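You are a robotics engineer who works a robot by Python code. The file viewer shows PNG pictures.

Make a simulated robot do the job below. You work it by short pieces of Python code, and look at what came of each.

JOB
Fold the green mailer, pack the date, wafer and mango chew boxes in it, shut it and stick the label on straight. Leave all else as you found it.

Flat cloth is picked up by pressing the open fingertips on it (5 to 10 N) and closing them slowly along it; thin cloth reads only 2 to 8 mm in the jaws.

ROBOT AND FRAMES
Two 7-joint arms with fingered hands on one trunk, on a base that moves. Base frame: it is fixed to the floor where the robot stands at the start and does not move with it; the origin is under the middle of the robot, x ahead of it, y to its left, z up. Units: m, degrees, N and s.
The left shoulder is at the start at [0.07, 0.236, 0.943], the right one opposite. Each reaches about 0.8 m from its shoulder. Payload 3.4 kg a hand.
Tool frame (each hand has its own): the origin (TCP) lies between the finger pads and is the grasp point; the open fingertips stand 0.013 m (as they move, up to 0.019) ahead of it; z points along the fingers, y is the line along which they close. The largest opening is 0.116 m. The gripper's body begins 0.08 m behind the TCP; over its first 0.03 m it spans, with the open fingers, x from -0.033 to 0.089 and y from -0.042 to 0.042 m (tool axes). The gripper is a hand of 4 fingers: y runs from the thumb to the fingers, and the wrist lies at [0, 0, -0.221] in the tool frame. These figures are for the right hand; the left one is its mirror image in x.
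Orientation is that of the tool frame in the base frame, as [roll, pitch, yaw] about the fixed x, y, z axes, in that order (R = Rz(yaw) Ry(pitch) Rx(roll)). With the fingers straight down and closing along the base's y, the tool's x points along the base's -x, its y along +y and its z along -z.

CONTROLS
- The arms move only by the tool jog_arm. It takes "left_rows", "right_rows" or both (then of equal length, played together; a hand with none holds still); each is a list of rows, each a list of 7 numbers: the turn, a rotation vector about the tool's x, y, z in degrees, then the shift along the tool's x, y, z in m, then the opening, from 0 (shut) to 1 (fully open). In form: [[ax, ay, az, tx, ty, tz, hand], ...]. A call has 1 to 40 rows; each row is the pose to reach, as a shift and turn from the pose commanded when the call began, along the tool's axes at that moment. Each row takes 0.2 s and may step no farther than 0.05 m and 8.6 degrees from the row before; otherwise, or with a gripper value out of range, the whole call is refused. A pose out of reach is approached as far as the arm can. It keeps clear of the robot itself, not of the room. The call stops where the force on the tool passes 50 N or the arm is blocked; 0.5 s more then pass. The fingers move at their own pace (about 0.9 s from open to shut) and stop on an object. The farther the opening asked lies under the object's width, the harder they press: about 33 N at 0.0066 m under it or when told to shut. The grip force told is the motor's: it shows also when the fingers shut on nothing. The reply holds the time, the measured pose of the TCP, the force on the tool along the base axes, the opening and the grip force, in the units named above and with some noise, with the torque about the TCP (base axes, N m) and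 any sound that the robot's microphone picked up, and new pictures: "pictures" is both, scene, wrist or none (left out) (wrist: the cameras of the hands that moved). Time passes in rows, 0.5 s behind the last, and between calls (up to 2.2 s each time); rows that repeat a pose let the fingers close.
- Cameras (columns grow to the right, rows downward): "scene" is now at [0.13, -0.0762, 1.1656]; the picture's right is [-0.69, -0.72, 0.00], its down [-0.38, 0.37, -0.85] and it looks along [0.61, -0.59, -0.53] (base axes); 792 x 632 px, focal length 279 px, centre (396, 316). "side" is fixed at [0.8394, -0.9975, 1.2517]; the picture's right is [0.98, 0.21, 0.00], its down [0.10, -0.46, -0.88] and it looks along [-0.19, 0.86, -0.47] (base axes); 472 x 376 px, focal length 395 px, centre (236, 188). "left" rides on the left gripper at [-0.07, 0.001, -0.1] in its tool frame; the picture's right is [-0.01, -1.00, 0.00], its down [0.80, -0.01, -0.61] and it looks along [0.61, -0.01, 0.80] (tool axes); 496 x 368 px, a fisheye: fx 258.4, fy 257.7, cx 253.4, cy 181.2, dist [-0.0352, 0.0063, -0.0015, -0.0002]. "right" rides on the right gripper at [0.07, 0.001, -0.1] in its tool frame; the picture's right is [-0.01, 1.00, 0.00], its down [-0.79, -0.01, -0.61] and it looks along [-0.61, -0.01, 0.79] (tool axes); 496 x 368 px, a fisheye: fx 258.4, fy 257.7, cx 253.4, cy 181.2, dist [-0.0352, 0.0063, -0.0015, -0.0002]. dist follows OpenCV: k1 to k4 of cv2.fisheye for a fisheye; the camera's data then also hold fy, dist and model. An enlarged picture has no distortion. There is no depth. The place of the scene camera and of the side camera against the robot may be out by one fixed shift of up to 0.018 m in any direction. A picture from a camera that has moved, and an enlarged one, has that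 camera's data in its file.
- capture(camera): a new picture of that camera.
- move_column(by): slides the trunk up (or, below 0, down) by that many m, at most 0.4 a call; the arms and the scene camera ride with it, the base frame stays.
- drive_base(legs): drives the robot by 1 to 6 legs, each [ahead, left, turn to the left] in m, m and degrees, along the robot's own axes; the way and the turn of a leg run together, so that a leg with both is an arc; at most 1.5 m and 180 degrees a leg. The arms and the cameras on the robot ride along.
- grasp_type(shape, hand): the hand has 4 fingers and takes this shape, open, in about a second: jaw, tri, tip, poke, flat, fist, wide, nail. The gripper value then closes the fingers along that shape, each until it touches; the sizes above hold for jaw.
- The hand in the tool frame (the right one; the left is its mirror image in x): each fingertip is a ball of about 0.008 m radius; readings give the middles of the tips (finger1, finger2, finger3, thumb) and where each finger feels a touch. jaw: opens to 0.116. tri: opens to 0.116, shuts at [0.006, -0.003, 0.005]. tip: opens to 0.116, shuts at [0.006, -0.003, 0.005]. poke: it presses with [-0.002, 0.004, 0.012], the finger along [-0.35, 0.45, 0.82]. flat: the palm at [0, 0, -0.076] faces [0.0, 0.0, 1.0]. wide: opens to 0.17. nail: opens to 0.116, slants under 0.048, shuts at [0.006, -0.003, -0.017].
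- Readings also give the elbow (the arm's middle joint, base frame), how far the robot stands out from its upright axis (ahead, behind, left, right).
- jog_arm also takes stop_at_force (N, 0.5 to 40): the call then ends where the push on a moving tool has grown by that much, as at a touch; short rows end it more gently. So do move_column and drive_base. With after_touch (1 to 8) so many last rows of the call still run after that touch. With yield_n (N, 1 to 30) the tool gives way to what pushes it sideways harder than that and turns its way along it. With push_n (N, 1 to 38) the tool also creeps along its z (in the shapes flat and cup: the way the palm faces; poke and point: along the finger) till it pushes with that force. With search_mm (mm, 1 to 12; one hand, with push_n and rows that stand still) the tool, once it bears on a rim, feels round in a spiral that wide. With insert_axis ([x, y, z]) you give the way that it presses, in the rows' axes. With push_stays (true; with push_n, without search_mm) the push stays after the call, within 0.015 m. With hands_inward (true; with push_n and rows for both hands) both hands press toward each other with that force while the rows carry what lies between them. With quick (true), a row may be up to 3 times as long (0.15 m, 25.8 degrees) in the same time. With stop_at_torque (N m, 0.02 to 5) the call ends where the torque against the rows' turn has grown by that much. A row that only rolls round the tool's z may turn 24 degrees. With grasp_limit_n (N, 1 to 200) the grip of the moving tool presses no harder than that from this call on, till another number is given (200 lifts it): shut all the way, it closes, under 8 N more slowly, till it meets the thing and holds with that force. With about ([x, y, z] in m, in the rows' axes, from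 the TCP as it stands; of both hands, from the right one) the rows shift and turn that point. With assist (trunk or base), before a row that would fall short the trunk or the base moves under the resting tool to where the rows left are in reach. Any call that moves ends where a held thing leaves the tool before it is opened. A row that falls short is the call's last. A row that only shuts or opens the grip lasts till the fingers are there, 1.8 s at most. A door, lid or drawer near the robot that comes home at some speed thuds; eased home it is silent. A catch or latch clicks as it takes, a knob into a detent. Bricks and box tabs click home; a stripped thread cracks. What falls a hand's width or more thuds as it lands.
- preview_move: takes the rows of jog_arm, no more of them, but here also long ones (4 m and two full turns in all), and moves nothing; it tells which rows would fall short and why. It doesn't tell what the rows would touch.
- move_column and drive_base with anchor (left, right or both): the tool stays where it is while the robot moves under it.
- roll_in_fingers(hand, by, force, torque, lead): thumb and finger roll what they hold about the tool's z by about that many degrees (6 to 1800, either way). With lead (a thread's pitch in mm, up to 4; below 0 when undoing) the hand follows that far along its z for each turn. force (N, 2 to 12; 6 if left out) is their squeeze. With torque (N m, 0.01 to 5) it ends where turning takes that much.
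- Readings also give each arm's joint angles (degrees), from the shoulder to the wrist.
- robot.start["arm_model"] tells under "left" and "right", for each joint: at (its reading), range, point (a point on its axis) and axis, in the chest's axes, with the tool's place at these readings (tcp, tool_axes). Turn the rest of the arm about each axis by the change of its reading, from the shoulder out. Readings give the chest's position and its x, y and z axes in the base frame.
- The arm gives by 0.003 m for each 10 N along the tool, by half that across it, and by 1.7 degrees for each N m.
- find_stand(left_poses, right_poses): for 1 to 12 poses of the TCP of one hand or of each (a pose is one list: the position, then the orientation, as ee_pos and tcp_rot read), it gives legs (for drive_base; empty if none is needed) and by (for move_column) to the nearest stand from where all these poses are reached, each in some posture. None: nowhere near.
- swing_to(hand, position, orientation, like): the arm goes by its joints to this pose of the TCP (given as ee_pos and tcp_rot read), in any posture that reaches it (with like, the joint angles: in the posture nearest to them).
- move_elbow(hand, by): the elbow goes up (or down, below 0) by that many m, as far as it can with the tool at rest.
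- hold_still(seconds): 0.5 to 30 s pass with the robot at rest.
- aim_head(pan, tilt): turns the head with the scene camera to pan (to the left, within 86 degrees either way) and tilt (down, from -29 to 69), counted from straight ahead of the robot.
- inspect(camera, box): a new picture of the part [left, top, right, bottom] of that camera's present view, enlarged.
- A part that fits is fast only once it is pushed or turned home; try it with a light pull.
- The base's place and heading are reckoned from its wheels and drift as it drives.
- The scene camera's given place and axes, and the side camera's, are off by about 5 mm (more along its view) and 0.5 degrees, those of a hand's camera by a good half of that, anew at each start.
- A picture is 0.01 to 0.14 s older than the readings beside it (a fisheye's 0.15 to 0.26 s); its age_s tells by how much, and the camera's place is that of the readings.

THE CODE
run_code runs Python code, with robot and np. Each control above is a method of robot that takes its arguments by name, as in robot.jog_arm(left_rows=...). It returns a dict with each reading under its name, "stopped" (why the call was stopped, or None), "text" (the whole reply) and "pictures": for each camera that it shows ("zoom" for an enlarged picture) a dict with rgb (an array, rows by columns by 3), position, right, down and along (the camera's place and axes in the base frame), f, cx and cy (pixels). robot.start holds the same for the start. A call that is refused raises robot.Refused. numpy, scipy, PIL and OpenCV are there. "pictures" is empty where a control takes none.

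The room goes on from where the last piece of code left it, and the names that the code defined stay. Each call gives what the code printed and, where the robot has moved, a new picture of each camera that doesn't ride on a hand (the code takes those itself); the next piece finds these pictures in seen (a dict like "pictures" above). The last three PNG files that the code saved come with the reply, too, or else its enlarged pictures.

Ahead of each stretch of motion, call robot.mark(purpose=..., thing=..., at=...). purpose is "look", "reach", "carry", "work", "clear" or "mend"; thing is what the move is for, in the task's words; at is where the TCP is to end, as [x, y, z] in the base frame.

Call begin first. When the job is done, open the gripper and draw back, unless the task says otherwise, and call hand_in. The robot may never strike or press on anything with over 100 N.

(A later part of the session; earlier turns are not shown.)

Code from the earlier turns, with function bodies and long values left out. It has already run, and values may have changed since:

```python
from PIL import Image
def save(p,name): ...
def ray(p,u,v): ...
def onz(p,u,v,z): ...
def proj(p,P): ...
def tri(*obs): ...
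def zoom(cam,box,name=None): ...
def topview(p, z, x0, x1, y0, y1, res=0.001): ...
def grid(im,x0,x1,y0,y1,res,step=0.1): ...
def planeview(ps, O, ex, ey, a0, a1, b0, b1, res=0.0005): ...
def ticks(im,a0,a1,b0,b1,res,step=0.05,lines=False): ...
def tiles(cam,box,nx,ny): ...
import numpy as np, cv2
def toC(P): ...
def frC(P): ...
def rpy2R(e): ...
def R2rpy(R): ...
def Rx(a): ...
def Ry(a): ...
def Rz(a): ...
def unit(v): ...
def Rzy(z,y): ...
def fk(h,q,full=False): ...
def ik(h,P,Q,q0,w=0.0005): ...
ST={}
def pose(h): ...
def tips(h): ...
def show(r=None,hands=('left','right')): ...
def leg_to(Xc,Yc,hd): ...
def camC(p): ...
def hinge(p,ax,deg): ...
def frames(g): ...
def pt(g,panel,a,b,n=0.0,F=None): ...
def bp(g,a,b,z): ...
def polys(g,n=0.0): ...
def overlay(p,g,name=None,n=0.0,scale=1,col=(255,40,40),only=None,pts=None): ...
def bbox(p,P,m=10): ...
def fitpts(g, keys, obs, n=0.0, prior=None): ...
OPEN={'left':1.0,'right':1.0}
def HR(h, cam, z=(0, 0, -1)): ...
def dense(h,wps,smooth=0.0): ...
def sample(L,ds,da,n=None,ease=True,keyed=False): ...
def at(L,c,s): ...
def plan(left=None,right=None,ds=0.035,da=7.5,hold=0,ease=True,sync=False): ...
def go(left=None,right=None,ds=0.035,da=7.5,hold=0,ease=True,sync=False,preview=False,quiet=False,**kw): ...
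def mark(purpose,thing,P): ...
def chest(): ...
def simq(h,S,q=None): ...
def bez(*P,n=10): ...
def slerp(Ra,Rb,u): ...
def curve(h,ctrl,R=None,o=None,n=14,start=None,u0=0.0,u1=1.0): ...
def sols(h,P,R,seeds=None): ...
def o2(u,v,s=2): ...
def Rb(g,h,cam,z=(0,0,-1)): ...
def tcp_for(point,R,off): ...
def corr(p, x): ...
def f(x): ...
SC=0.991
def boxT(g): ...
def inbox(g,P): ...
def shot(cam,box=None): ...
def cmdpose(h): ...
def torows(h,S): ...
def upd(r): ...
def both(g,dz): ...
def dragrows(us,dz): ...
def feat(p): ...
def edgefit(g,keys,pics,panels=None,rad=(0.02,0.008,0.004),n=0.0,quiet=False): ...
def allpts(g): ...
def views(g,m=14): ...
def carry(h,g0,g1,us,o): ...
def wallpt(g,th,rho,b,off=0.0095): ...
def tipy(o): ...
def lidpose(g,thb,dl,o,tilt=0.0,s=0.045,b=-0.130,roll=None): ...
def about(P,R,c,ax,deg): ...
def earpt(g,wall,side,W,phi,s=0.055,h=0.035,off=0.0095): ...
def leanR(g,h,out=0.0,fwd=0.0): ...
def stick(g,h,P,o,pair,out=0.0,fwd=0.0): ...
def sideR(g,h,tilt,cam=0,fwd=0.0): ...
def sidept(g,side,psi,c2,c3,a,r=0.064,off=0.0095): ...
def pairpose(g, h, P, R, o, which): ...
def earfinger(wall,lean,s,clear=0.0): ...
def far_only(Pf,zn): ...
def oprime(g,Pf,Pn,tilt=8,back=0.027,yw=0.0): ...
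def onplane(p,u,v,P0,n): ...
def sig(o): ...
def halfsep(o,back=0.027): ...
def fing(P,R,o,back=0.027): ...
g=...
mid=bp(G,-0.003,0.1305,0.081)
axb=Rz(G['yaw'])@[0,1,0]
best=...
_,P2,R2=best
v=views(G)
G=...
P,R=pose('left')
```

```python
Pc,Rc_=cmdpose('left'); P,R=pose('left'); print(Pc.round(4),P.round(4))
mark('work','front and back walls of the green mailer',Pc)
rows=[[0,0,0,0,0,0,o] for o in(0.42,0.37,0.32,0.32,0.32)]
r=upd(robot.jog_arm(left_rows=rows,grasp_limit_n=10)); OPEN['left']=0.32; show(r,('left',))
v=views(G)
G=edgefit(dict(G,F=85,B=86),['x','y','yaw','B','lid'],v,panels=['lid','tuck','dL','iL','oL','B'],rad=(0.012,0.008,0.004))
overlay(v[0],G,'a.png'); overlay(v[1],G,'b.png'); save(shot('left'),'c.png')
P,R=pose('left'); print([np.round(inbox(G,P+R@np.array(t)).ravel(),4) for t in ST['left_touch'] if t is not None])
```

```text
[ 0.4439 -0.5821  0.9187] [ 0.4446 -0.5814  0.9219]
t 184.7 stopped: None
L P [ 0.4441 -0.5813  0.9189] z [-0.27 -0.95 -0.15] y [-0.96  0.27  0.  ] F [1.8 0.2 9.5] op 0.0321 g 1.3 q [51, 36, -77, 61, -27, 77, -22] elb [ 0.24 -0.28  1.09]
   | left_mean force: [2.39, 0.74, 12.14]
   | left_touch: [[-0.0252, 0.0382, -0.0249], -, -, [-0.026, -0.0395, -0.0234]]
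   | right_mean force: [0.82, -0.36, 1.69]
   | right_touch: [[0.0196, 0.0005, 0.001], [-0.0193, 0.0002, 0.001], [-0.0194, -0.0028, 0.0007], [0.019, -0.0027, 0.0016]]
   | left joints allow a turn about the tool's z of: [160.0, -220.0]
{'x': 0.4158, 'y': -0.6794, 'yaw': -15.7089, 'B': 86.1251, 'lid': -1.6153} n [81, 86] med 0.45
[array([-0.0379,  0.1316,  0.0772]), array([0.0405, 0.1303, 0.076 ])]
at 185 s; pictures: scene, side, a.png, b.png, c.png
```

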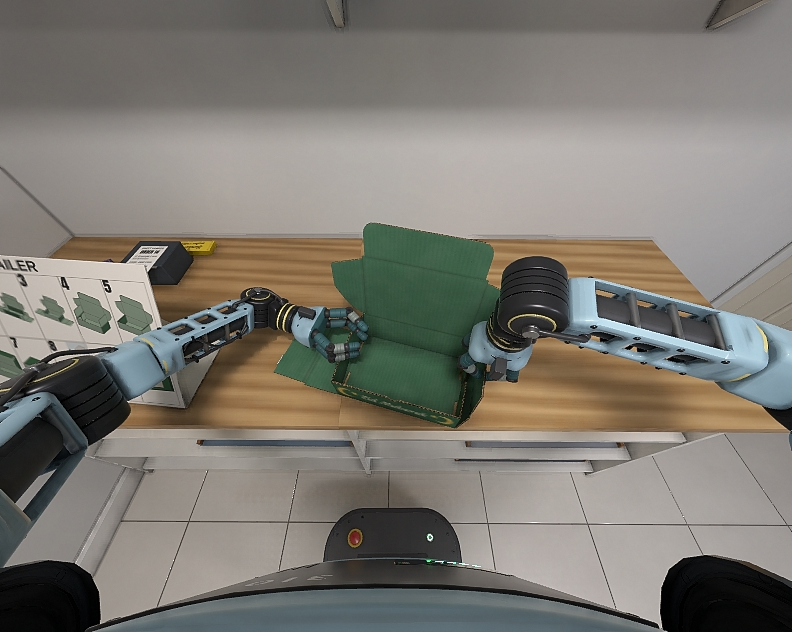

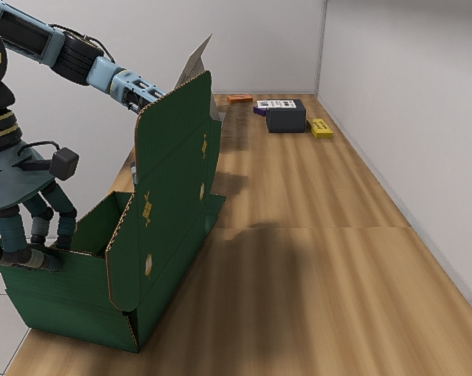

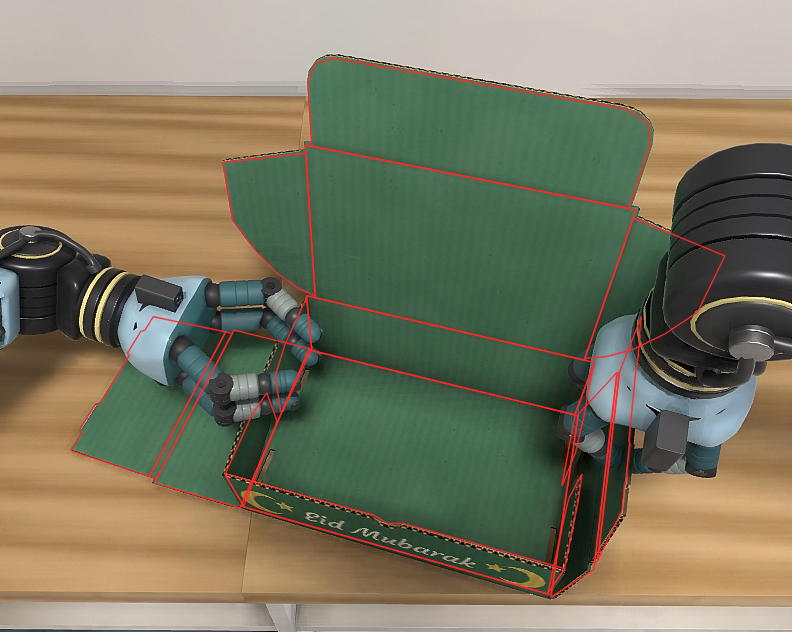

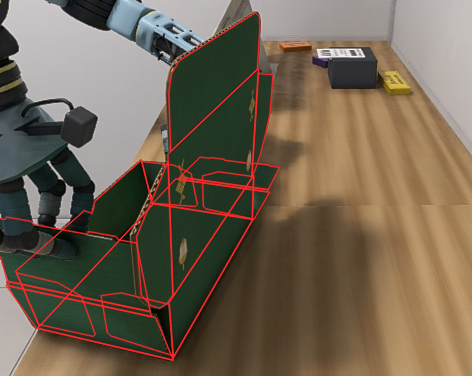

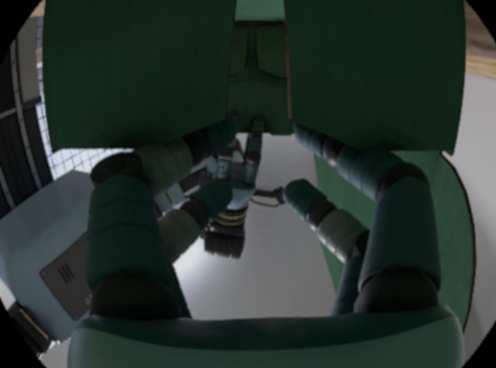

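```python
G['F']=85.5
P,R=pose('right'); print('tcp in box',inbox(G,P).round(4), np.round([inbox(G,t).ravel() for t in tips('right')],4))
def IP(g,h,b,z,tilt,o,fwd=10,a=0.0,which='inner',cam=0):
    sg=1 if h=='left' else -1
    return pairpose(g,h,bp(g,a,sg*b,z),sideR(g,h,tilt,cam,fwd),o,which)
def spb(psi,c2,c3,r,off=0.0095):
    p=inbox(G,sidept(G,'R',psi,c2,c3,0,r,off)).ravel(); return -p[1],p[2]
for st in[(58,6,6),(65,6,6),(78,7,7),(90,7,7),(90,15,15),(90,25,25),(90,35,35),(90,45,45),(90,52,52)]:
    print(st,np.round(spb(*st,0.060),4),'edge',np.round(spb(*st,0.080,0),4))
HOP=[IP(G,'right',0.135,0.150,3,0.25,8),IP(G,'right',0.145,0.180,10,0.45,5),IP(G,'right',0.180,0.187,18,0.55,2),IP(G,'right',0.215,0.170,24,0.6,0),IP(G,'right',0.222,0.140,25,0.6,0)]
PA=[IP(G,'right',*spb(*st,0.060),t,0.6,f) for st,t,f in[((66,6,6),25,2),((78,7,7),24,5),((90,7,7),22,8),((90,15,15),19,10),((90,25,25),15,10),((90,35,35),10,10),((90,45,45),4,10)]]
for (q,e,a,el),w in zip(simq('right',HOP+PA),HOP+PA): print(np.round(q).astype(int),round(e,4),round(a,1),el.round(2),w[0].round(3))
go(right=HOP+PA,ds=0.02,da=5,preview=True)
```

```text
tcp in box [[-0.0119 -0.1459  0.1418]] [[ 0.0073 -0.151   0.1442]
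 [-0.0301 -0.1507  0.1376]
 [-0.03   -0.1378  0.1375]
 [ 0.007  -0.1389  0.1429]]
(58, 6, 6) [0.2042 0.1264] edge [0.2021 0.1485]
(65, 6, 6) [0.1882 0.1345] edge [0.1835 0.1562]
(78, 7, 7) [0.1542 0.1445] edge [0.144  0.1642]
(90, 7, 7) [0.1236 0.1465] edge [0.1096 0.1636]
(90, 15, 15) [0.1062 0.1425] edge [0.088 0.155]
(90, 25, 25) [0.087  0.1312] edge [0.0656 0.1368]
(90, 35, 35) [0.0727 0.1142] edge [0.0506 0.1121]
(90, 45, 45) [0.0649 0.0934] edge [0.0449 0.0839]
(90, 52, 52) [0.0638 0.078 ] edge [0.0467 0.064 ]
[  63   59  -69  132 -110   93   -5] 0.0 0.0 [ 0.21 -1.11  1.16] [ 0.373 -0.83   0.974]
[ 62  70 -64 134 -99  85 -13] 0.0 0.0 [ 0.17 -1.14  1.19] [ 0.368 -0.851  0.999]
[ 60  86 -64 134 -87  72 -28] 0.0 0.0 [ 0.11 -1.16  1.22] [ 0.357 -0.889  0.999]
[ 58  96 -69 131 -78  61 -44] 0.0 0.0 [ 0.07 -1.16  1.24] [ 0.347 -0.924  0.977]
[ 55  96 -73 129 -80  55 -48] 0.0 0.0 [ 0.07 -1.16  1.24] [ 0.345 -0.931  0.946]
[ 55  91 -73 131 -88  54 -38] 0.0 0.0 [ 0.09 -1.16  1.22] [ 0.355 -0.896  0.942]
[ 56  85 -72 134 -96  57 -28] 0.0 0.0 [ 0.11 -1.16  1.21] [ 0.364 -0.866  0.952]
[  58   78  -72  136 -105   62  -18] 0.0 0.0 [ 0.14 -1.15  1.19] [ 0.373 -0.838  0.955]
[  59   72  -73  136 -112   67  -12] 0.0 0.0 [ 0.16 -1.14  1.18] [ 0.377 -0.822  0.953]
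[  60   64  -75  133 -116   74   -6] 0.0 0.0 [ 0.19 -1.12  1.16] [ 0.382 -0.804  0.945]
[  61   56  -77  130 -119   81   -2] 0.0 0.0 [ 0.22 -1.1   1.15] [ 0.385 -0.79   0.932]
[  62   49  -80  125 -121   87    1] 0.0 0.0 [ 0.24 -1.07  1.14] [ 0.386 -0.783  0.916]
19 rows; every row is in reach
right fingertips at the last pose, as now bent (base frame): [[0.581, -0.674, 0.919], [0.544, -0.673, 0.913], [0.544, -0.66, 0.914], [0.582, -0.661, 0.919]]
at 185 s; pictures: scene, side
```

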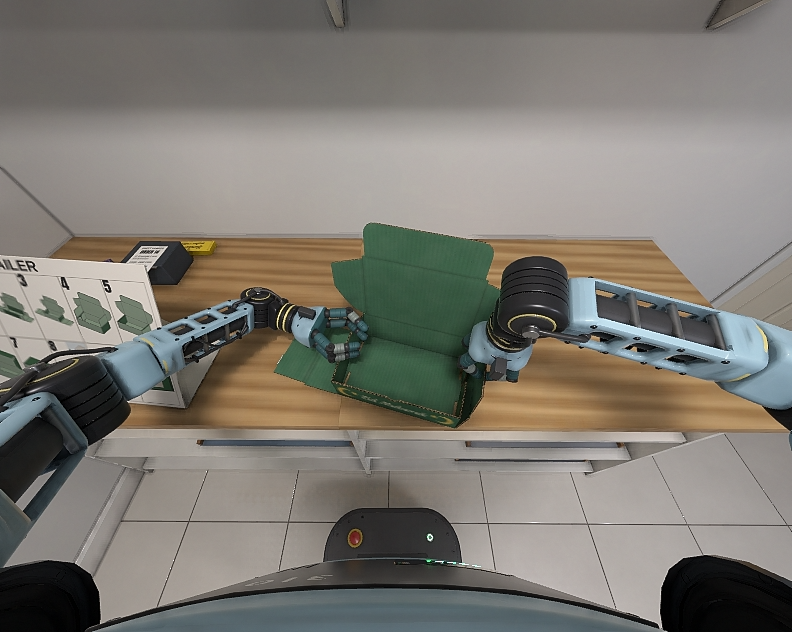

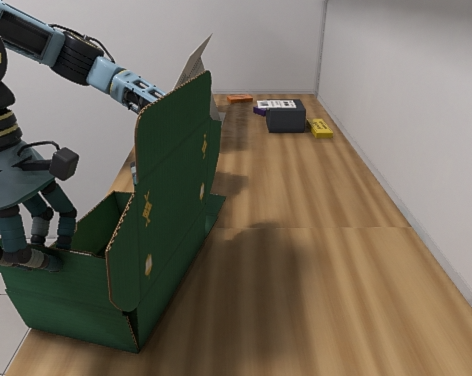

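```python
P,R=pose('right')
mark('reach','right inner wall of the green mailer',HOP[3][0])
S=[(P+[0,0,0.001],R,0.2)]
OPEN['right']=0.2
S+=plan(right=HOP[:4],ds=0.02,da=5)['right']
r=upd(robot.jog_arm(right_rows=torows('right',S))); OPEN['right']=0.6; show(r)
v=views(G)
G=edgefit(dict(G,oR=63,sR=6,iR=6),['oR','iR'],v,panels=['oR','iR'],rad=(0.012,0.008,0.004))
overlay(v[0],G,'a.png'); overlay(v[1],G,'b.png'); overlay(shot('right'),G,'c.png')
```

```text
t 187.9 stopped: None
L P [ 0.4447 -0.5832  0.9203] z [-0.27 -0.95 -0.15] y [-0.96  0.27  0.  ] F [ 2.7 -0.6 10.1] op 0.0346 g 0.6 q [52, 36, -77, 61, -27, 78, -22] elb [ 0.24 -0.28  1.08]
R P [ 0.3466 -0.9241  0.978 ] z [ 0.11  0.38 -0.92] y [-0.25 -0.88 -0.4 ] F [ 0.2 -0.7  0.4] op 0.0691 g 0.1 q [53, 97, -64, 131, -78, 61, -43] elb [ 0.07 -1.16  1.24]
   | left_touch: [[-0.0257, 0.0387, -0.0239], -, -, [-0.0258, -0.0399, -0.024]]
   | right joints allow a turn about the tool's z of: [210.0, -120.0]
{'oR': 51.9651, 'iR': -3.5118} n [54, 35] med 1.63
at 188 s; pictures: scene, side, a.png, b.png, c.png
```

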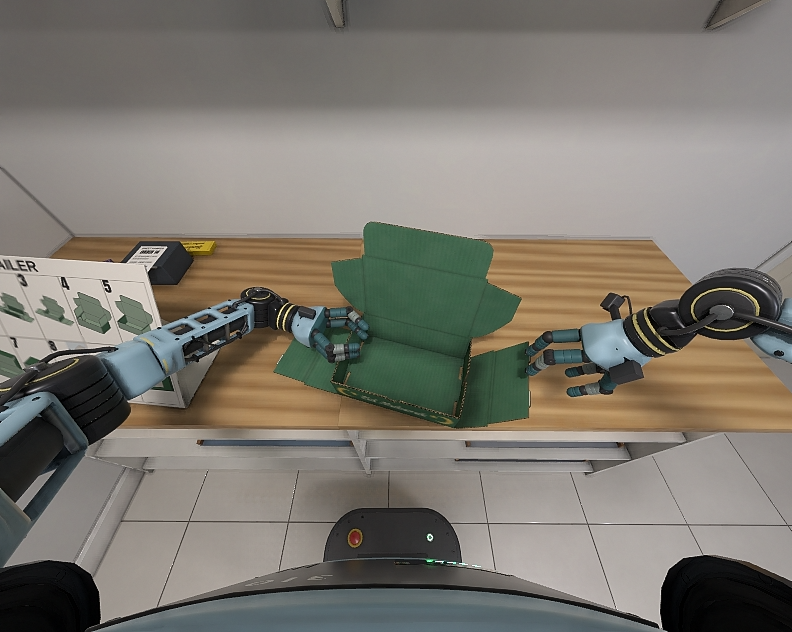

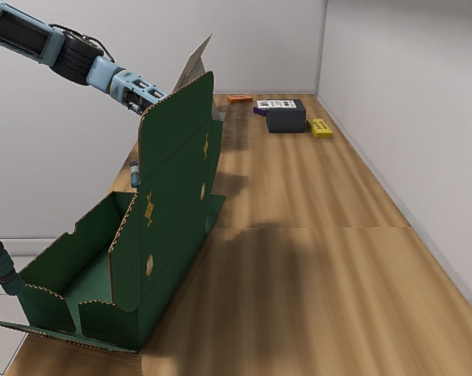

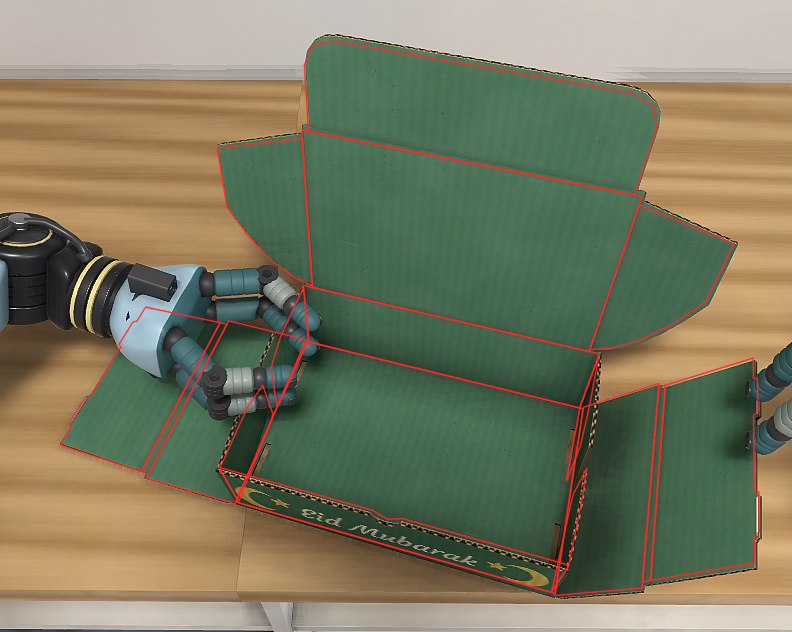

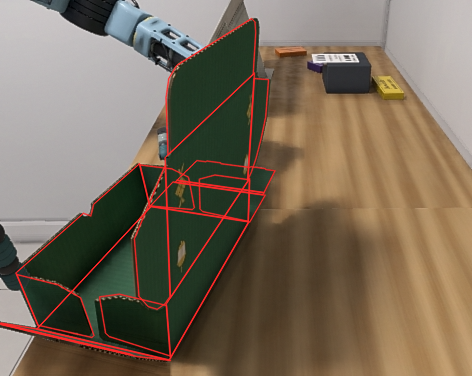

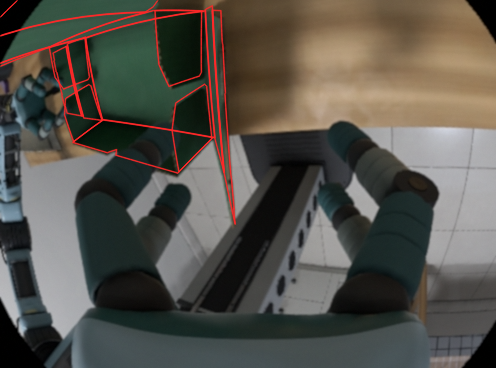

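```python
for st in[(52,3,0),(60,4,2)]: print(st,np.round(spb(*st,0.060),4),'edge',np.round(spb(*st,0.080,0),4))
H2=[IP(G,'right',0.246,0.158,25,0.6,0),IP(G,'right',0.254,0.132,26,0.6,0),IP(G,'right',0.243,0.112,27,0.6,0)]
PA=[IP(G,'right',*spb(*st,0.060),t,0.6,f) for st,t,f in[((52,3,0),27,0),((60,4,2),26,1),((69,5,4),25,2),((79,6,6),24,5),((90,7,7),22,8),((90,15,15),19,10),((90,25,25),15,10),((90,35,35),10,10),((90,45,45),4,10)]]
mark('work','right side wall and inner wall of the green mailer',PA[-1][0])
r=go(right=H2+PA,ds=0.012,da=4,hold=1)
show(r,('left',))
v=views(G)
G=dict(G,oR=90,sR=45,iR=45)
overlay(v[0],G,'a.png'); overlay(v[1],G,'b.png'); overlay(shot('right'),G,'c.png')
```

```text
(52, 3, 0) [0.2246 0.1117] edge [0.2283 0.1335]
(60, 4, 2) [0.2055 0.1257] edge [0.2049 0.1478]
t 193.7 stopped: None
R P [ 0.3869 -0.7806  0.9188] z [ 0.18  0.03 -0.98] y [-0.26 -0.96 -0.08] F [0.  0.  1.1] op 0.0708 g 0.1 q [61, 49, -78, 126, -121, 88, 0] elb [ 0.24 -1.08  1.13]
   | left_touch: [[-0.0247, 0.0389, -0.024], -, -, [-0.0257, -0.0402, -0.0239]]
   | right_touch: [-, -, [-0.0232, -0.0504, 0.0118], -]
   | right joints allow a turn about the tool's z of: [200.0, -180.0]
t 193.7 stopped: None
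L P [ 0.4454 -0.5826  0.919 ] z [-0.27 -0.95 -0.15] y [-0.96  0.27  0.  ] F [ 4.2  0.1 11.3] op 0.0347 g 1.1 q [52, 36, -77, 62, -27, 77, -22] elb [ 0.24 -0.28  1.08]
   | left_touch: [[-0.0247, 0.0389, -0.024], -, -, [-0.0257, -0.0402, -0.0239]]
   | right_touch: [-, -, [-0.0232, -0.0504, 0.0118], -]
   | right joints allow a turn about the tool's z of: [200.0, -180.0]
at 194 s; pictures: scene, side, a.png, b.png, c.png
```

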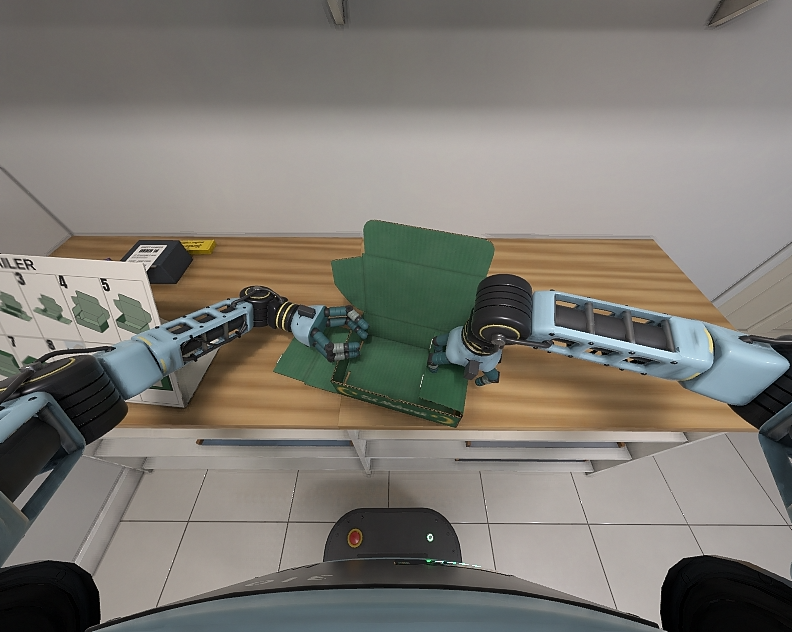

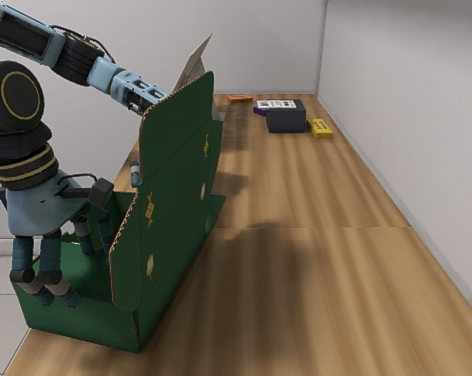

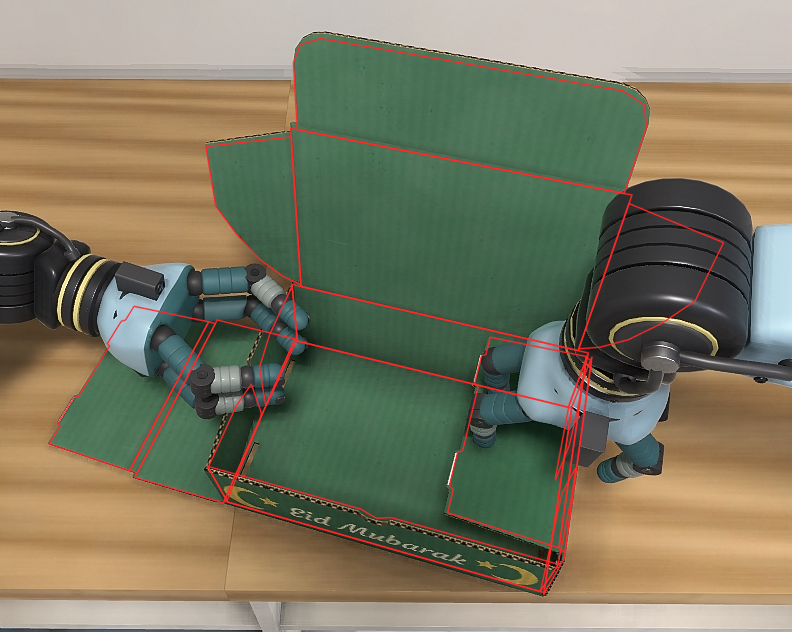

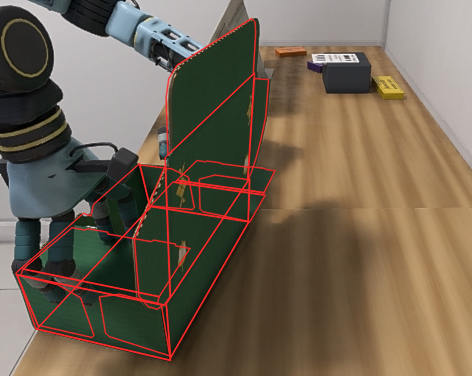

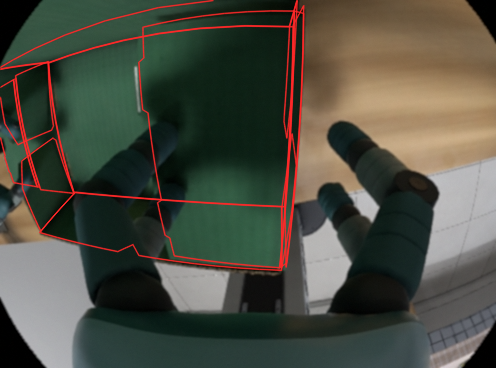

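```python
def rollB(g,h,betas,rs,bo=0.1400,fwd=10,dz=0.002):
    out=[]; side='L' if h=='left' else 'R'; sg=1 if h=='left' else -1
    for be,r_ in zip(betas,rs):
        p=inbox(g,sidept(g,side,90,(90+be)/2,(90+be)/2,0,r_,0.0095)).ravel(); b=sg*p[1]; z=p[2]+dz
        o=((bo*SC-b*SC)/2-0.008)/0.058
        out.append(IP(g,h,b,z,0,float(np.clip(o,0,1)),fwd)); print(be,round(b,4),round(z,4),round(o,3))
    return out
PB=rollB(G,'right',[8,16,30,45,60,72],[0.060,0.059,0.056,0.053,0.050,0.047])
mark('work','right inner wall of the green mailer',PB[-1][0])
r=go(right=PB,ds=0.006,da=2,hold=1,ease=False,grasp_limit_n=12)
show(r,('left',))
print([np.round(inbox(G,t).ravel(),4) for t in tips('right')])
v=views(G)
G=dict(G,oR=90,sR=81,iR=81)
overlay(v[0],G,'a.png'); save(v[1],'b.png'); overlay(shot('right'),G,'c.png')
```

```text
8 0.0638 0.0866 0.513
16 0.0649 0.0781 0.504
30 0.0705 0.0647 0.456
45 0.0791 0.0529 0.382
60 0.0898 0.0443 0.291
72 0.0993 0.0403 0.21
t 196.9 stopped: None
R P [ 0.3833 -0.7933  0.8649] z [ 0.16 -0.04 -0.99] y [-0.27 -0.96 -0.  ] F [1.1 4.8 1.4] op 0.0266 g 9.1 q [58, 47, -84, 121, -128, 86, 1] elb [ 0.24 -1.07  1.12]
   | left_touch: [[-0.0266, 0.039, -0.0247], -, -, [-0.0253, -0.0406, -0.026]]
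   | right_touch: [[0.0188, 0.0086, 0.002], [-0.0197, 0.0091, 0.0031], [-0.0198, -0.0153, 0.0051], [0.0179, -0.0133, 0.0052]]
   | right joints allow a turn about the tool's z of: [200.0, -180.0]
t 196.9 stopped: None
L P [ 0.4431 -0.5811  0.9186] z [-0.27 -0.95 -0.15] y [-0.96  0.27  0.  ] F [ 0.4 -0.1  7.8] op 0.0353 g 0.6 q [52, 37, -77, 62, -27, 77, -22] elb [ 0.24 -0.27  1.08]
   | left_touch: [[-0.0266, 0.039, -0.0247], -, -, [-0.0253, -0.0406, -0.026]]
   | right_touch: [[0.0188, 0.0086, 0.002], [-0.0197, 0.0091, 0.0031], [-0.0198, -0.0153, 0.0051], [0.0179, -0.0133, 0.0052]]
   | right joints allow a turn about the tool's z of: [200.0, -180.0]
[array([ 0.019 , -0.1355,  0.0454]), array([-0.0179, -0.1346,  0.038 ]), array([-0.0185, -0.0994,  0.0363]), array([ 0.0192, -0.1002,  0.0446])]
at 197 s; pictures: scene, side, a.png, b.png, c.png
```

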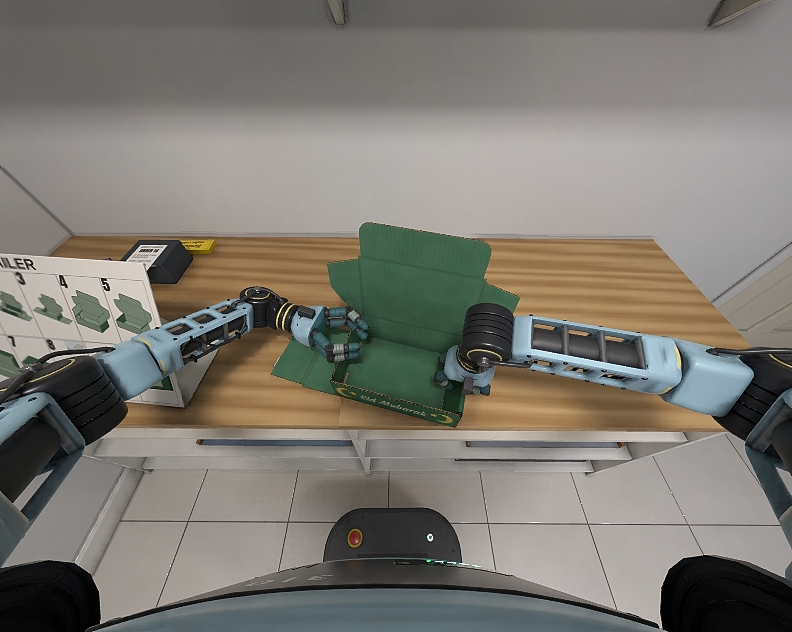

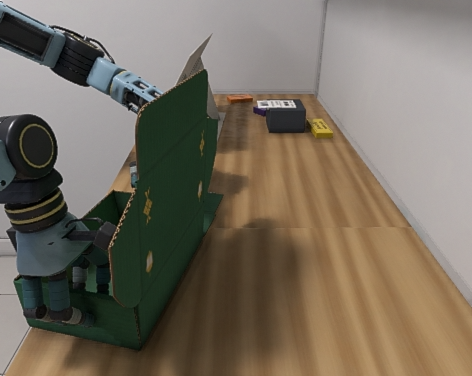

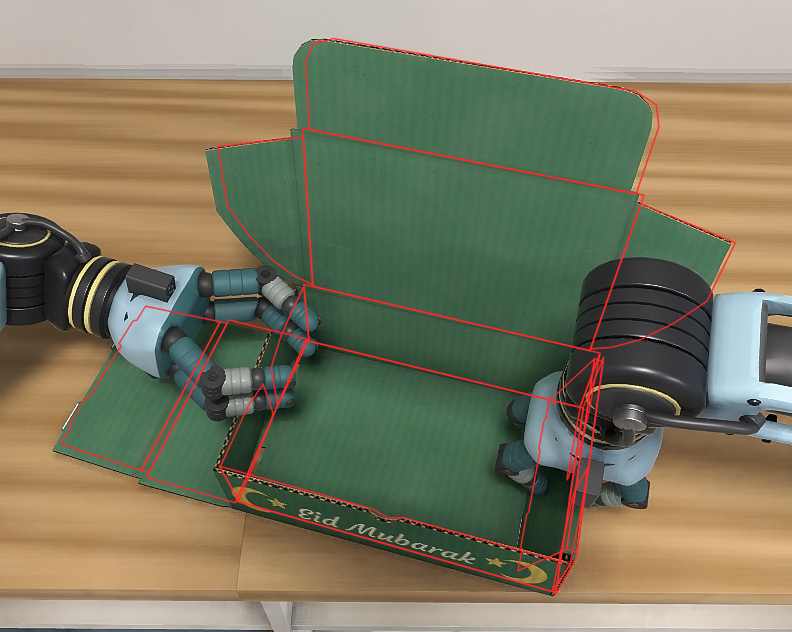

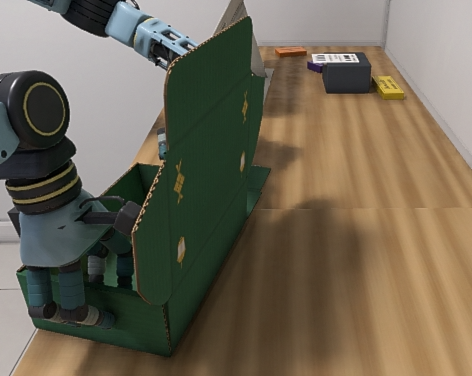

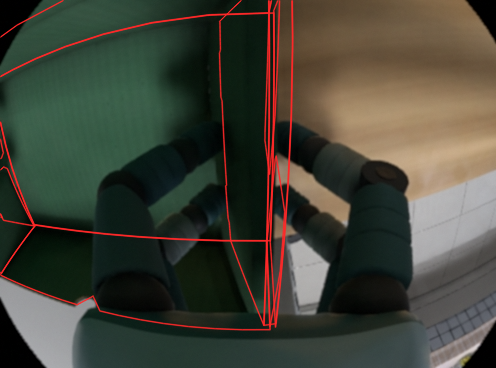

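```python
g=edgefit(dict(G,roll=0),['x','y','yaw','roll','z','B','lid'],v,panels=['lid','tuck','dL','dR','iL','oL','B','F','oR'],rad=(0.012,0.008,0.004))
overlay(v[0],g,'a.png'); overlay(v[1],g,'b.png')
p=shot('scene'); pz=shot('scene',bbox(p,np.array([bp(G,a,b,z) for a in(-0.1,0.0) for b in(-0.15,-0.08) for z in(0,0.09)]),4)); 
im=np.array(pz['rgb']).astype(float); im=np.clip((im/255)**0.6*255,0,255).astype('uint8'); Image.fromarray(im).save('c.png')
print([np.round(inbox(g,t).ravel(),4) for t in tips('right')])
```

```text
{'x': 0.4135, 'y': -0.6755, 'yaw': -14.7681, 'roll': 0.2034, 'z': 0.8214, 'B': 86.7181, 'lid': -2.1988} n [158, 122] med 0.86
[array([ 0.0201, -0.1388,  0.0458]), array([-0.0168, -0.1373,  0.0383]), array([-0.0169, -0.1021,  0.0365]), array([ 0.0208, -0.1036,  0.0448])]
at 197 s; pictures: a.png, b.png, c.png
```

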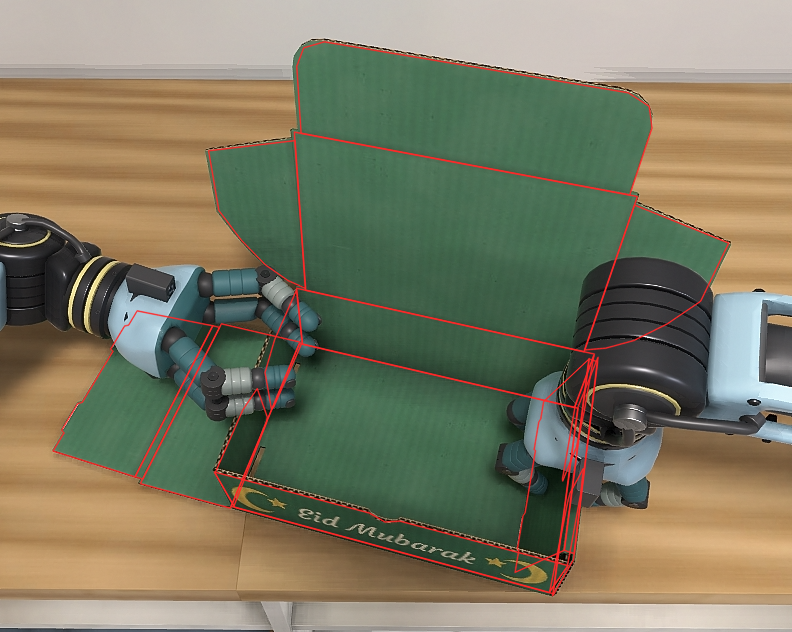

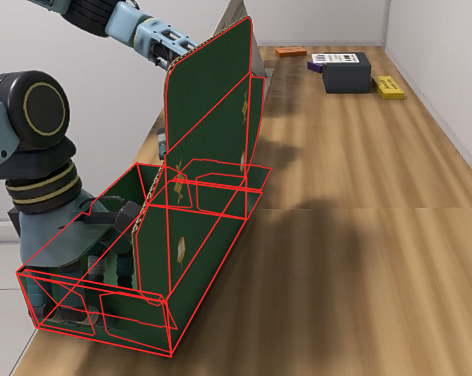

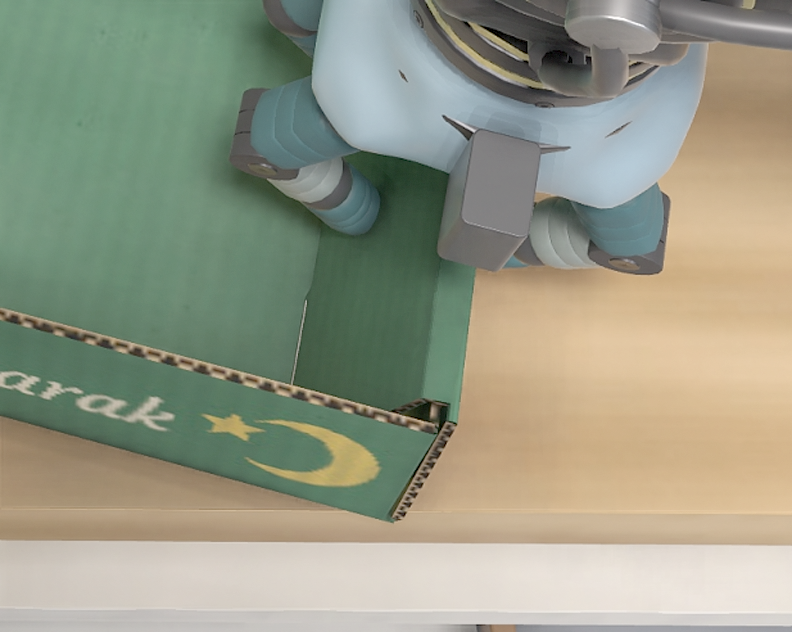

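```python
G=dict(g,roll=0,z=0.8213)
Pc,Rc_=cmdpose('right'); P,R=pose('right'); print((Pc-P).round(4))
Rt=sideR(G,'right',0,0,10); d=Rz(G['yaw'])@np.array([0,-1,0])
W=[(P+d*0.002+[0,0,-0.001],Rt,0.14),(P+d*0.004+[0,0,-0.002],Rt,0.07),(P+d*0.0055+[0,0,-0.003],Rt,0.0)]
mark('work','right inner wall of the green mailer',W[-1][0])
r=go(right=W,ds=0.002,da=1,hold=3,ease=False,grasp_limit_n=22)
show(r,('left',))
print([np.round(inbox(G,t).ravel(),4) for t in tips('right')])
def bright(p,name,gam=0.6):
    im=np.array(p['rgb']).astype(float); Image.fromarray(np.clip((im/255)**gam*255,0,255).astype('uint8')).save(name)
p=shot('scene'); pz=shot('scene',bbox(p,np.array([bp(G,a,b,z) for a in(-0.1,0.0) for b in(-0.15,-0.08) for z in(0,0.09)]),4)); bright(pz,'a.png')
bright(shot('right'),'b.png'); bright(shot('left'),'c.png')
```

```text
[-0.0001 -0.0007 -0.0004]
t 199.0 stopped: None
R P [ 0.3801 -0.7992  0.864 ] z [ 0.16 -0.05 -0.99] y [-0.26 -0.96  0.  ] F [ 0.  -1.1  2.9] op 0.0203 g 21.7 q [58, 48, -84, 122, -128, 86, 0] elb [ 0.23 -1.07  1.12]
   | left_mean force: [0.71, 0.09, 7.63]
   | left_touch: [[-0.0263, 0.0396, -0.0241], -, -, [-0.0264, -0.0409, -0.0274]]
   | right_mean force: [0.64, 1.87, 4.19]
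   | right_touch: [[0.0193, 0.0031, 0.0009], [-0.0192, 0.0043, 0.0014], [-0.019, -0.006, 0.0017], [0.0189, -0.0063, 0.0008]]
   | right joints allow a turn about the tool's z of: [200.0, -180.0]
t 199.0 stopped: None
L P [ 0.4435 -0.5814  0.9191] z [-0.27 -0.95 -0.15] y [-0.96  0.27 -0.  ] F [ 1.  -1.1  7. ] op 0.0353 g 0.8 q [52, 37, -77, 62, -27, 77, -22] elb [ 0.24 -0.28  1.08]
   | left_mean force: [0.71, 0.09, 7.63]
   | left_touch: [[-0.0263, 0.0396, -0.0241], -, -, [-0.0264, -0.0409, -0.0274]]
   | right_mean force: [0.64, 1.87, 4.19]
   | right_touch: [[0.0193, 0.0031, 0.0009], [-0.0192, 0.0043, 0.0014], [-0.019, -0.006, 0.0017], [0.0189, -0.0063, 0.0008]]
   | right joints allow a turn about the tool's z of: [200.0, -180.0]
[array([ 0.0189, -0.1374,  0.0442]), array([-0.0195, -0.138 ,  0.0387]), array([-0.0197, -0.1185,  0.0385]), array([ 0.0187, -0.1182,  0.0448])]
at 199 s; pictures: scene, side, a.png, b.png, c.png
```

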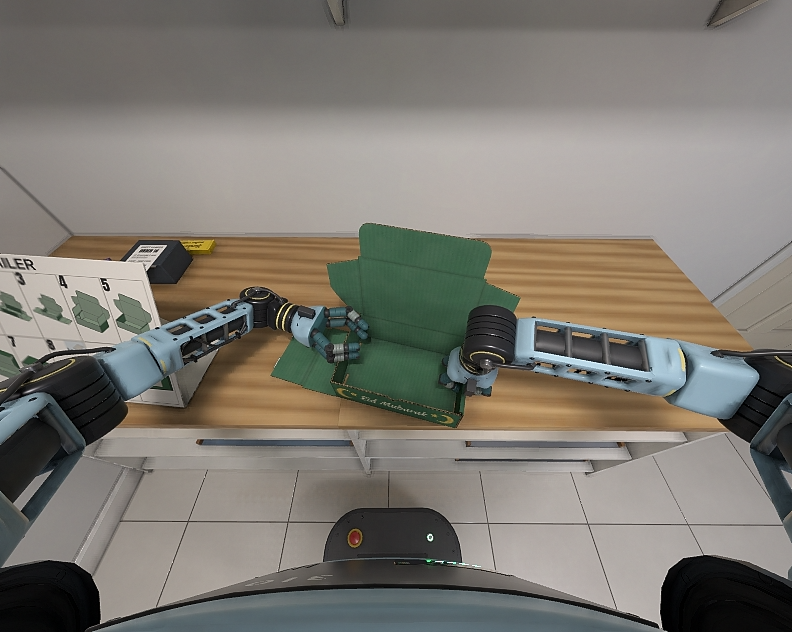

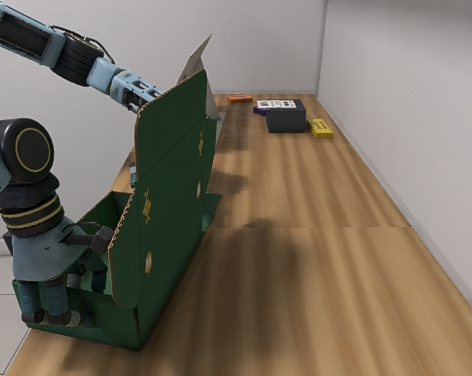

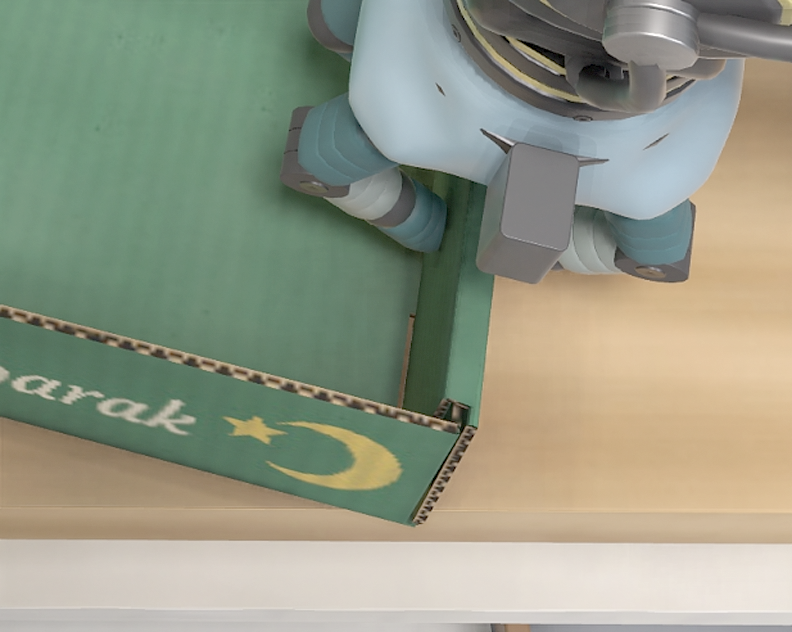

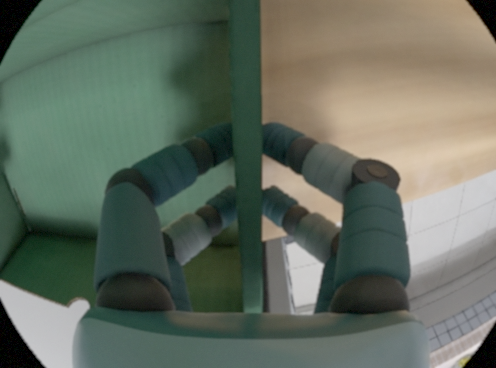

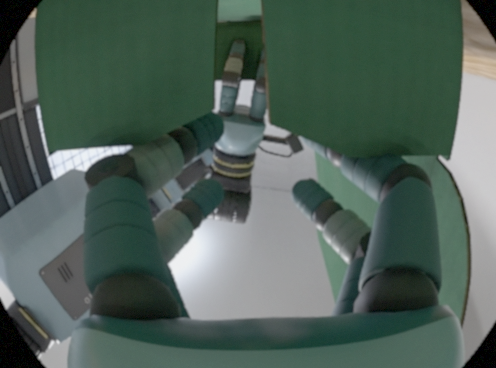

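```python
print([k for k in ST['last']]); print(ST['last']['text'][-600:])
pl=shot('left',[205,0,285,60]); bright(pl,'a.png',0.5)
pz=shot('scene',bbox(p,np.array([bp(G,a,b,z) for a in(-0.09,-0.02) for b in(-0.135,-0.11) for z in(0,0.085)]),3)); bright(pz,'b.png')
ps=shot('side'); pz=shot('side',bbox(ps,np.array([bp(G,a,b,z) for a in(0.03,0.09) for b in(-0.135,-0.11) for z in(0.0,0.09)]),3)); bright(pz,'c.png',0.5)
```

```text
['stopped', 'text', 'clock', 'left_ee_pos', 'left_tcp_rot', 'left_ft_force', 'left_mean force', 'left_moment', 'left_opening', 'left_grip_force', 'left_shape', 'left_fingertips', 'left_touch', 'left_joint angles', 'left_elbow', 'right_ee_pos', 'right_tcp_rot', 'right_ft_force', 'right_mean force', 'right_moment', 'right_opening', 'right_grip_force', 'right_shape', 'right_fingertips', 'right_touch', 'right_joint angles', 'right_elbow', "right joints allow a turn about the tool's z of", 'trunk travel left (down, up)', 'robot x, y, heading', 'stands out', 'chest position', 'chest axes', 'head pan, tilt', 'pictures']
1, -0.0112, 0.0016]]
right_touch: [[0.0193, 0.0031, 0.0009], [-0.0192, 0.0043, 0.0014], [-0.019, -0.006, 0.0017], [0.0189, -0.0063, 0.0008]]
right_joint angles: [57.5, 48.0, -84.0, 121.7, -128.0, 86.0, 0.1]
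right_elbow: [0.4847, -0.9846, 1.1153]
right joints allow a turn about the tool's z of: [200.0, -180.0]
trunk travel left (down, up): [-0.734, 0.206]
robot x, y, heading: [0.1423, -0.6404, 14.3]
stands out: [0.571, 0.263, 0.444, 0.484]
chest position: [0.1462, -0.6372, 1.2257]
chest axes: [[0.9686, 0.2485, -0.0018], [-0.2485, 0.9686, 0.0], [0.0017, 0.0005, 1.0]]
head pan, tilt: [-0.1, 51.9]
at 199 s; pictures: a.png, b.png, c.png
```

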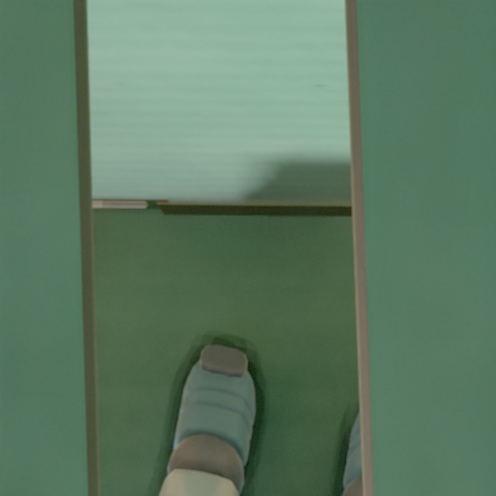

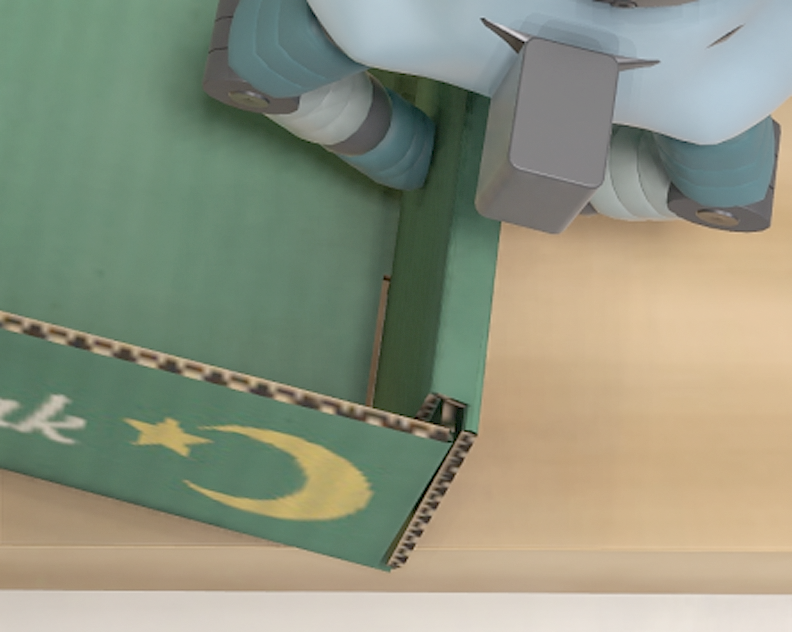

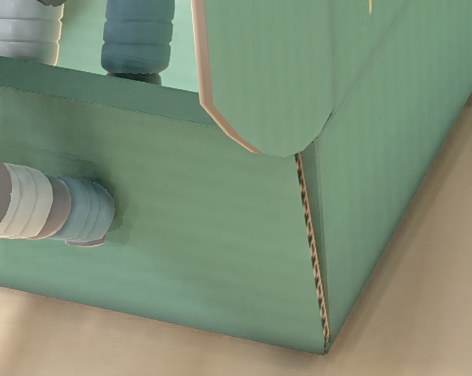

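```python
P,R=pose('right')
mark('work','right inner wall of the green mailer',P+[0,0,-0.007])
r=go(right=[(P+[0,0,-0.008],R,0.0)],ds=0.002,da=1,hold=2,ease=False,stop_at_force=28)
print([np.round(inbox(G,t).ravel(),4) for t in tips('right')])
pl=shot('left',[205,0,285,60]); bright(pl,'a.png',0.5)
```

```text
t 200.6 stopped: None
R P [ 0.3801 -0.7994  0.8617] z [ 0.17 -0.05 -0.98] y [-0.27 -0.96  0.  ] F [-0.8 -2.3 20.3] op 0.0208 g 21.9 q [57, 48, -84, 121, -128, 86, 0] elb [ 0.23 -1.07  1.12]
   | left_mean force: [1.9, 0.15, 6.31]
   | left_touch: [[-0.027, 0.0402, -0.0246], -, -, [-0.0257, -0.0407, -0.0269]]
   | right_mean force: [-0.56, -1.97, 19.81]
   | right_touch: [[0.0191, 0.002, 0.0004], [-0.0187, 0.0043, 0.001], [-0.0195, -0.0058, 0.0008], [0.0186, -0.0056, 0.001]]
   | right joints allow a turn about the tool's z of: [200.0, -180.0]
[array([ 0.0181, -0.1376,  0.0445]), array([-0.0192, -0.1378,  0.0379]), array([-0.0196, -0.1186,  0.0361]), array([ 0.0187, -0.1184,  0.0426])]
at 201 s; pictures: scene, side, a.png
```

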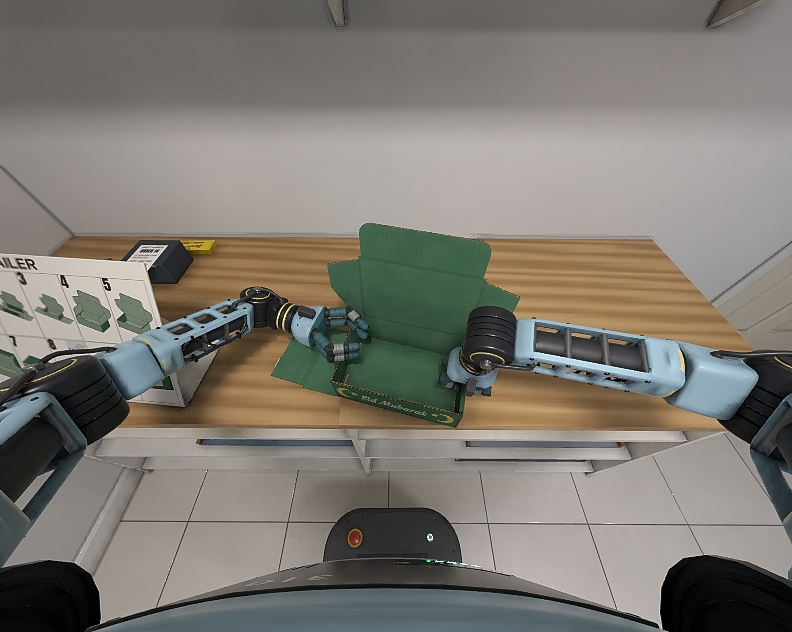

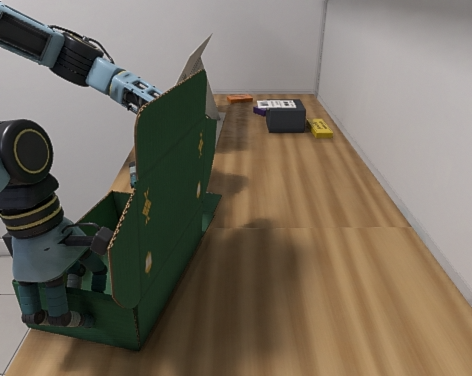

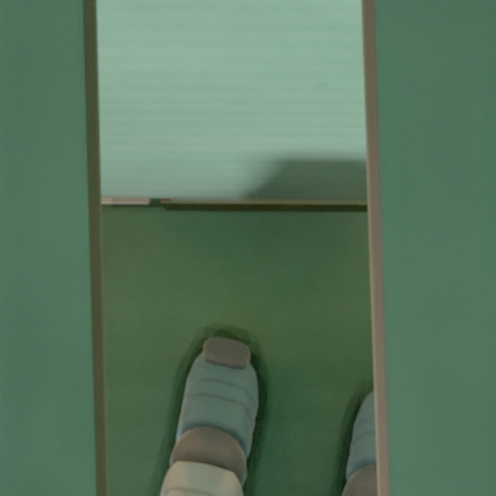

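```python
P,R=pose('right'); Pc,Rc_=cmdpose('right'); print((Pc-P).round(4))
mark('work','right inner wall of the green mailer',P+[0,0,-0.004])
r=go(right=[(Pc+[0,0,-0.006],Rc_,0.0)],ds=0.0015,da=1,hold=2,ease=False,stop_at_force=18,grasp_limit_n=30)
print([np.round(inbox(G,t).ravel(),4) for t in tips('right')])
pl=shot('left',[205,0,285,60]); bright(pl,'a.png',0.5)
```

```text
[ 0.0006  0.0002 -0.006 ]
t 202.8 stopped: stopped in row 9 (right hand): the force on the tool changed by as much as was asked; the commanded pose now lies on the row's line, as far along as the tool got
R P [ 0.3802 -0.7995  0.862 ] z [ 0.17 -0.05 -0.98] y [-0.26 -0.96  0.  ] F [-1.7 -0.5  4.8] op 0.0214 g 30.0 q [57, 48, -84, 122, -128, 86, 0] elb [ 0.23 -1.07  1.12]
   | left_touch: [[-0.0268, 0.0397, -0.0246], -, -, [-0.0262, -0.0415, -0.0272]]
   | right_touch: [[0.0187, 0.0028, 0.0006], [-0.0194, 0.0032, -0.0003], [-0.0193, -0.0065, 0.0015], [0.0194, -0.0067, 0.0009]]
   | right joints allow a turn about the tool's z of: [200.0, -180.0]
   | stopped in row 9 (right hand): the force on the tool changed by as much as was asked; the commanded pose now lies on the row's line, as far along as the tool got
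[array([ 0.0183, -0.1376,  0.0448]), array([-0.0191, -0.1379,  0.0382]), array([-0.0196, -0.1188,  0.0364]), array([ 0.0182, -0.1191,  0.0448])]
at 203 s; pictures: scene, side, a.png
```

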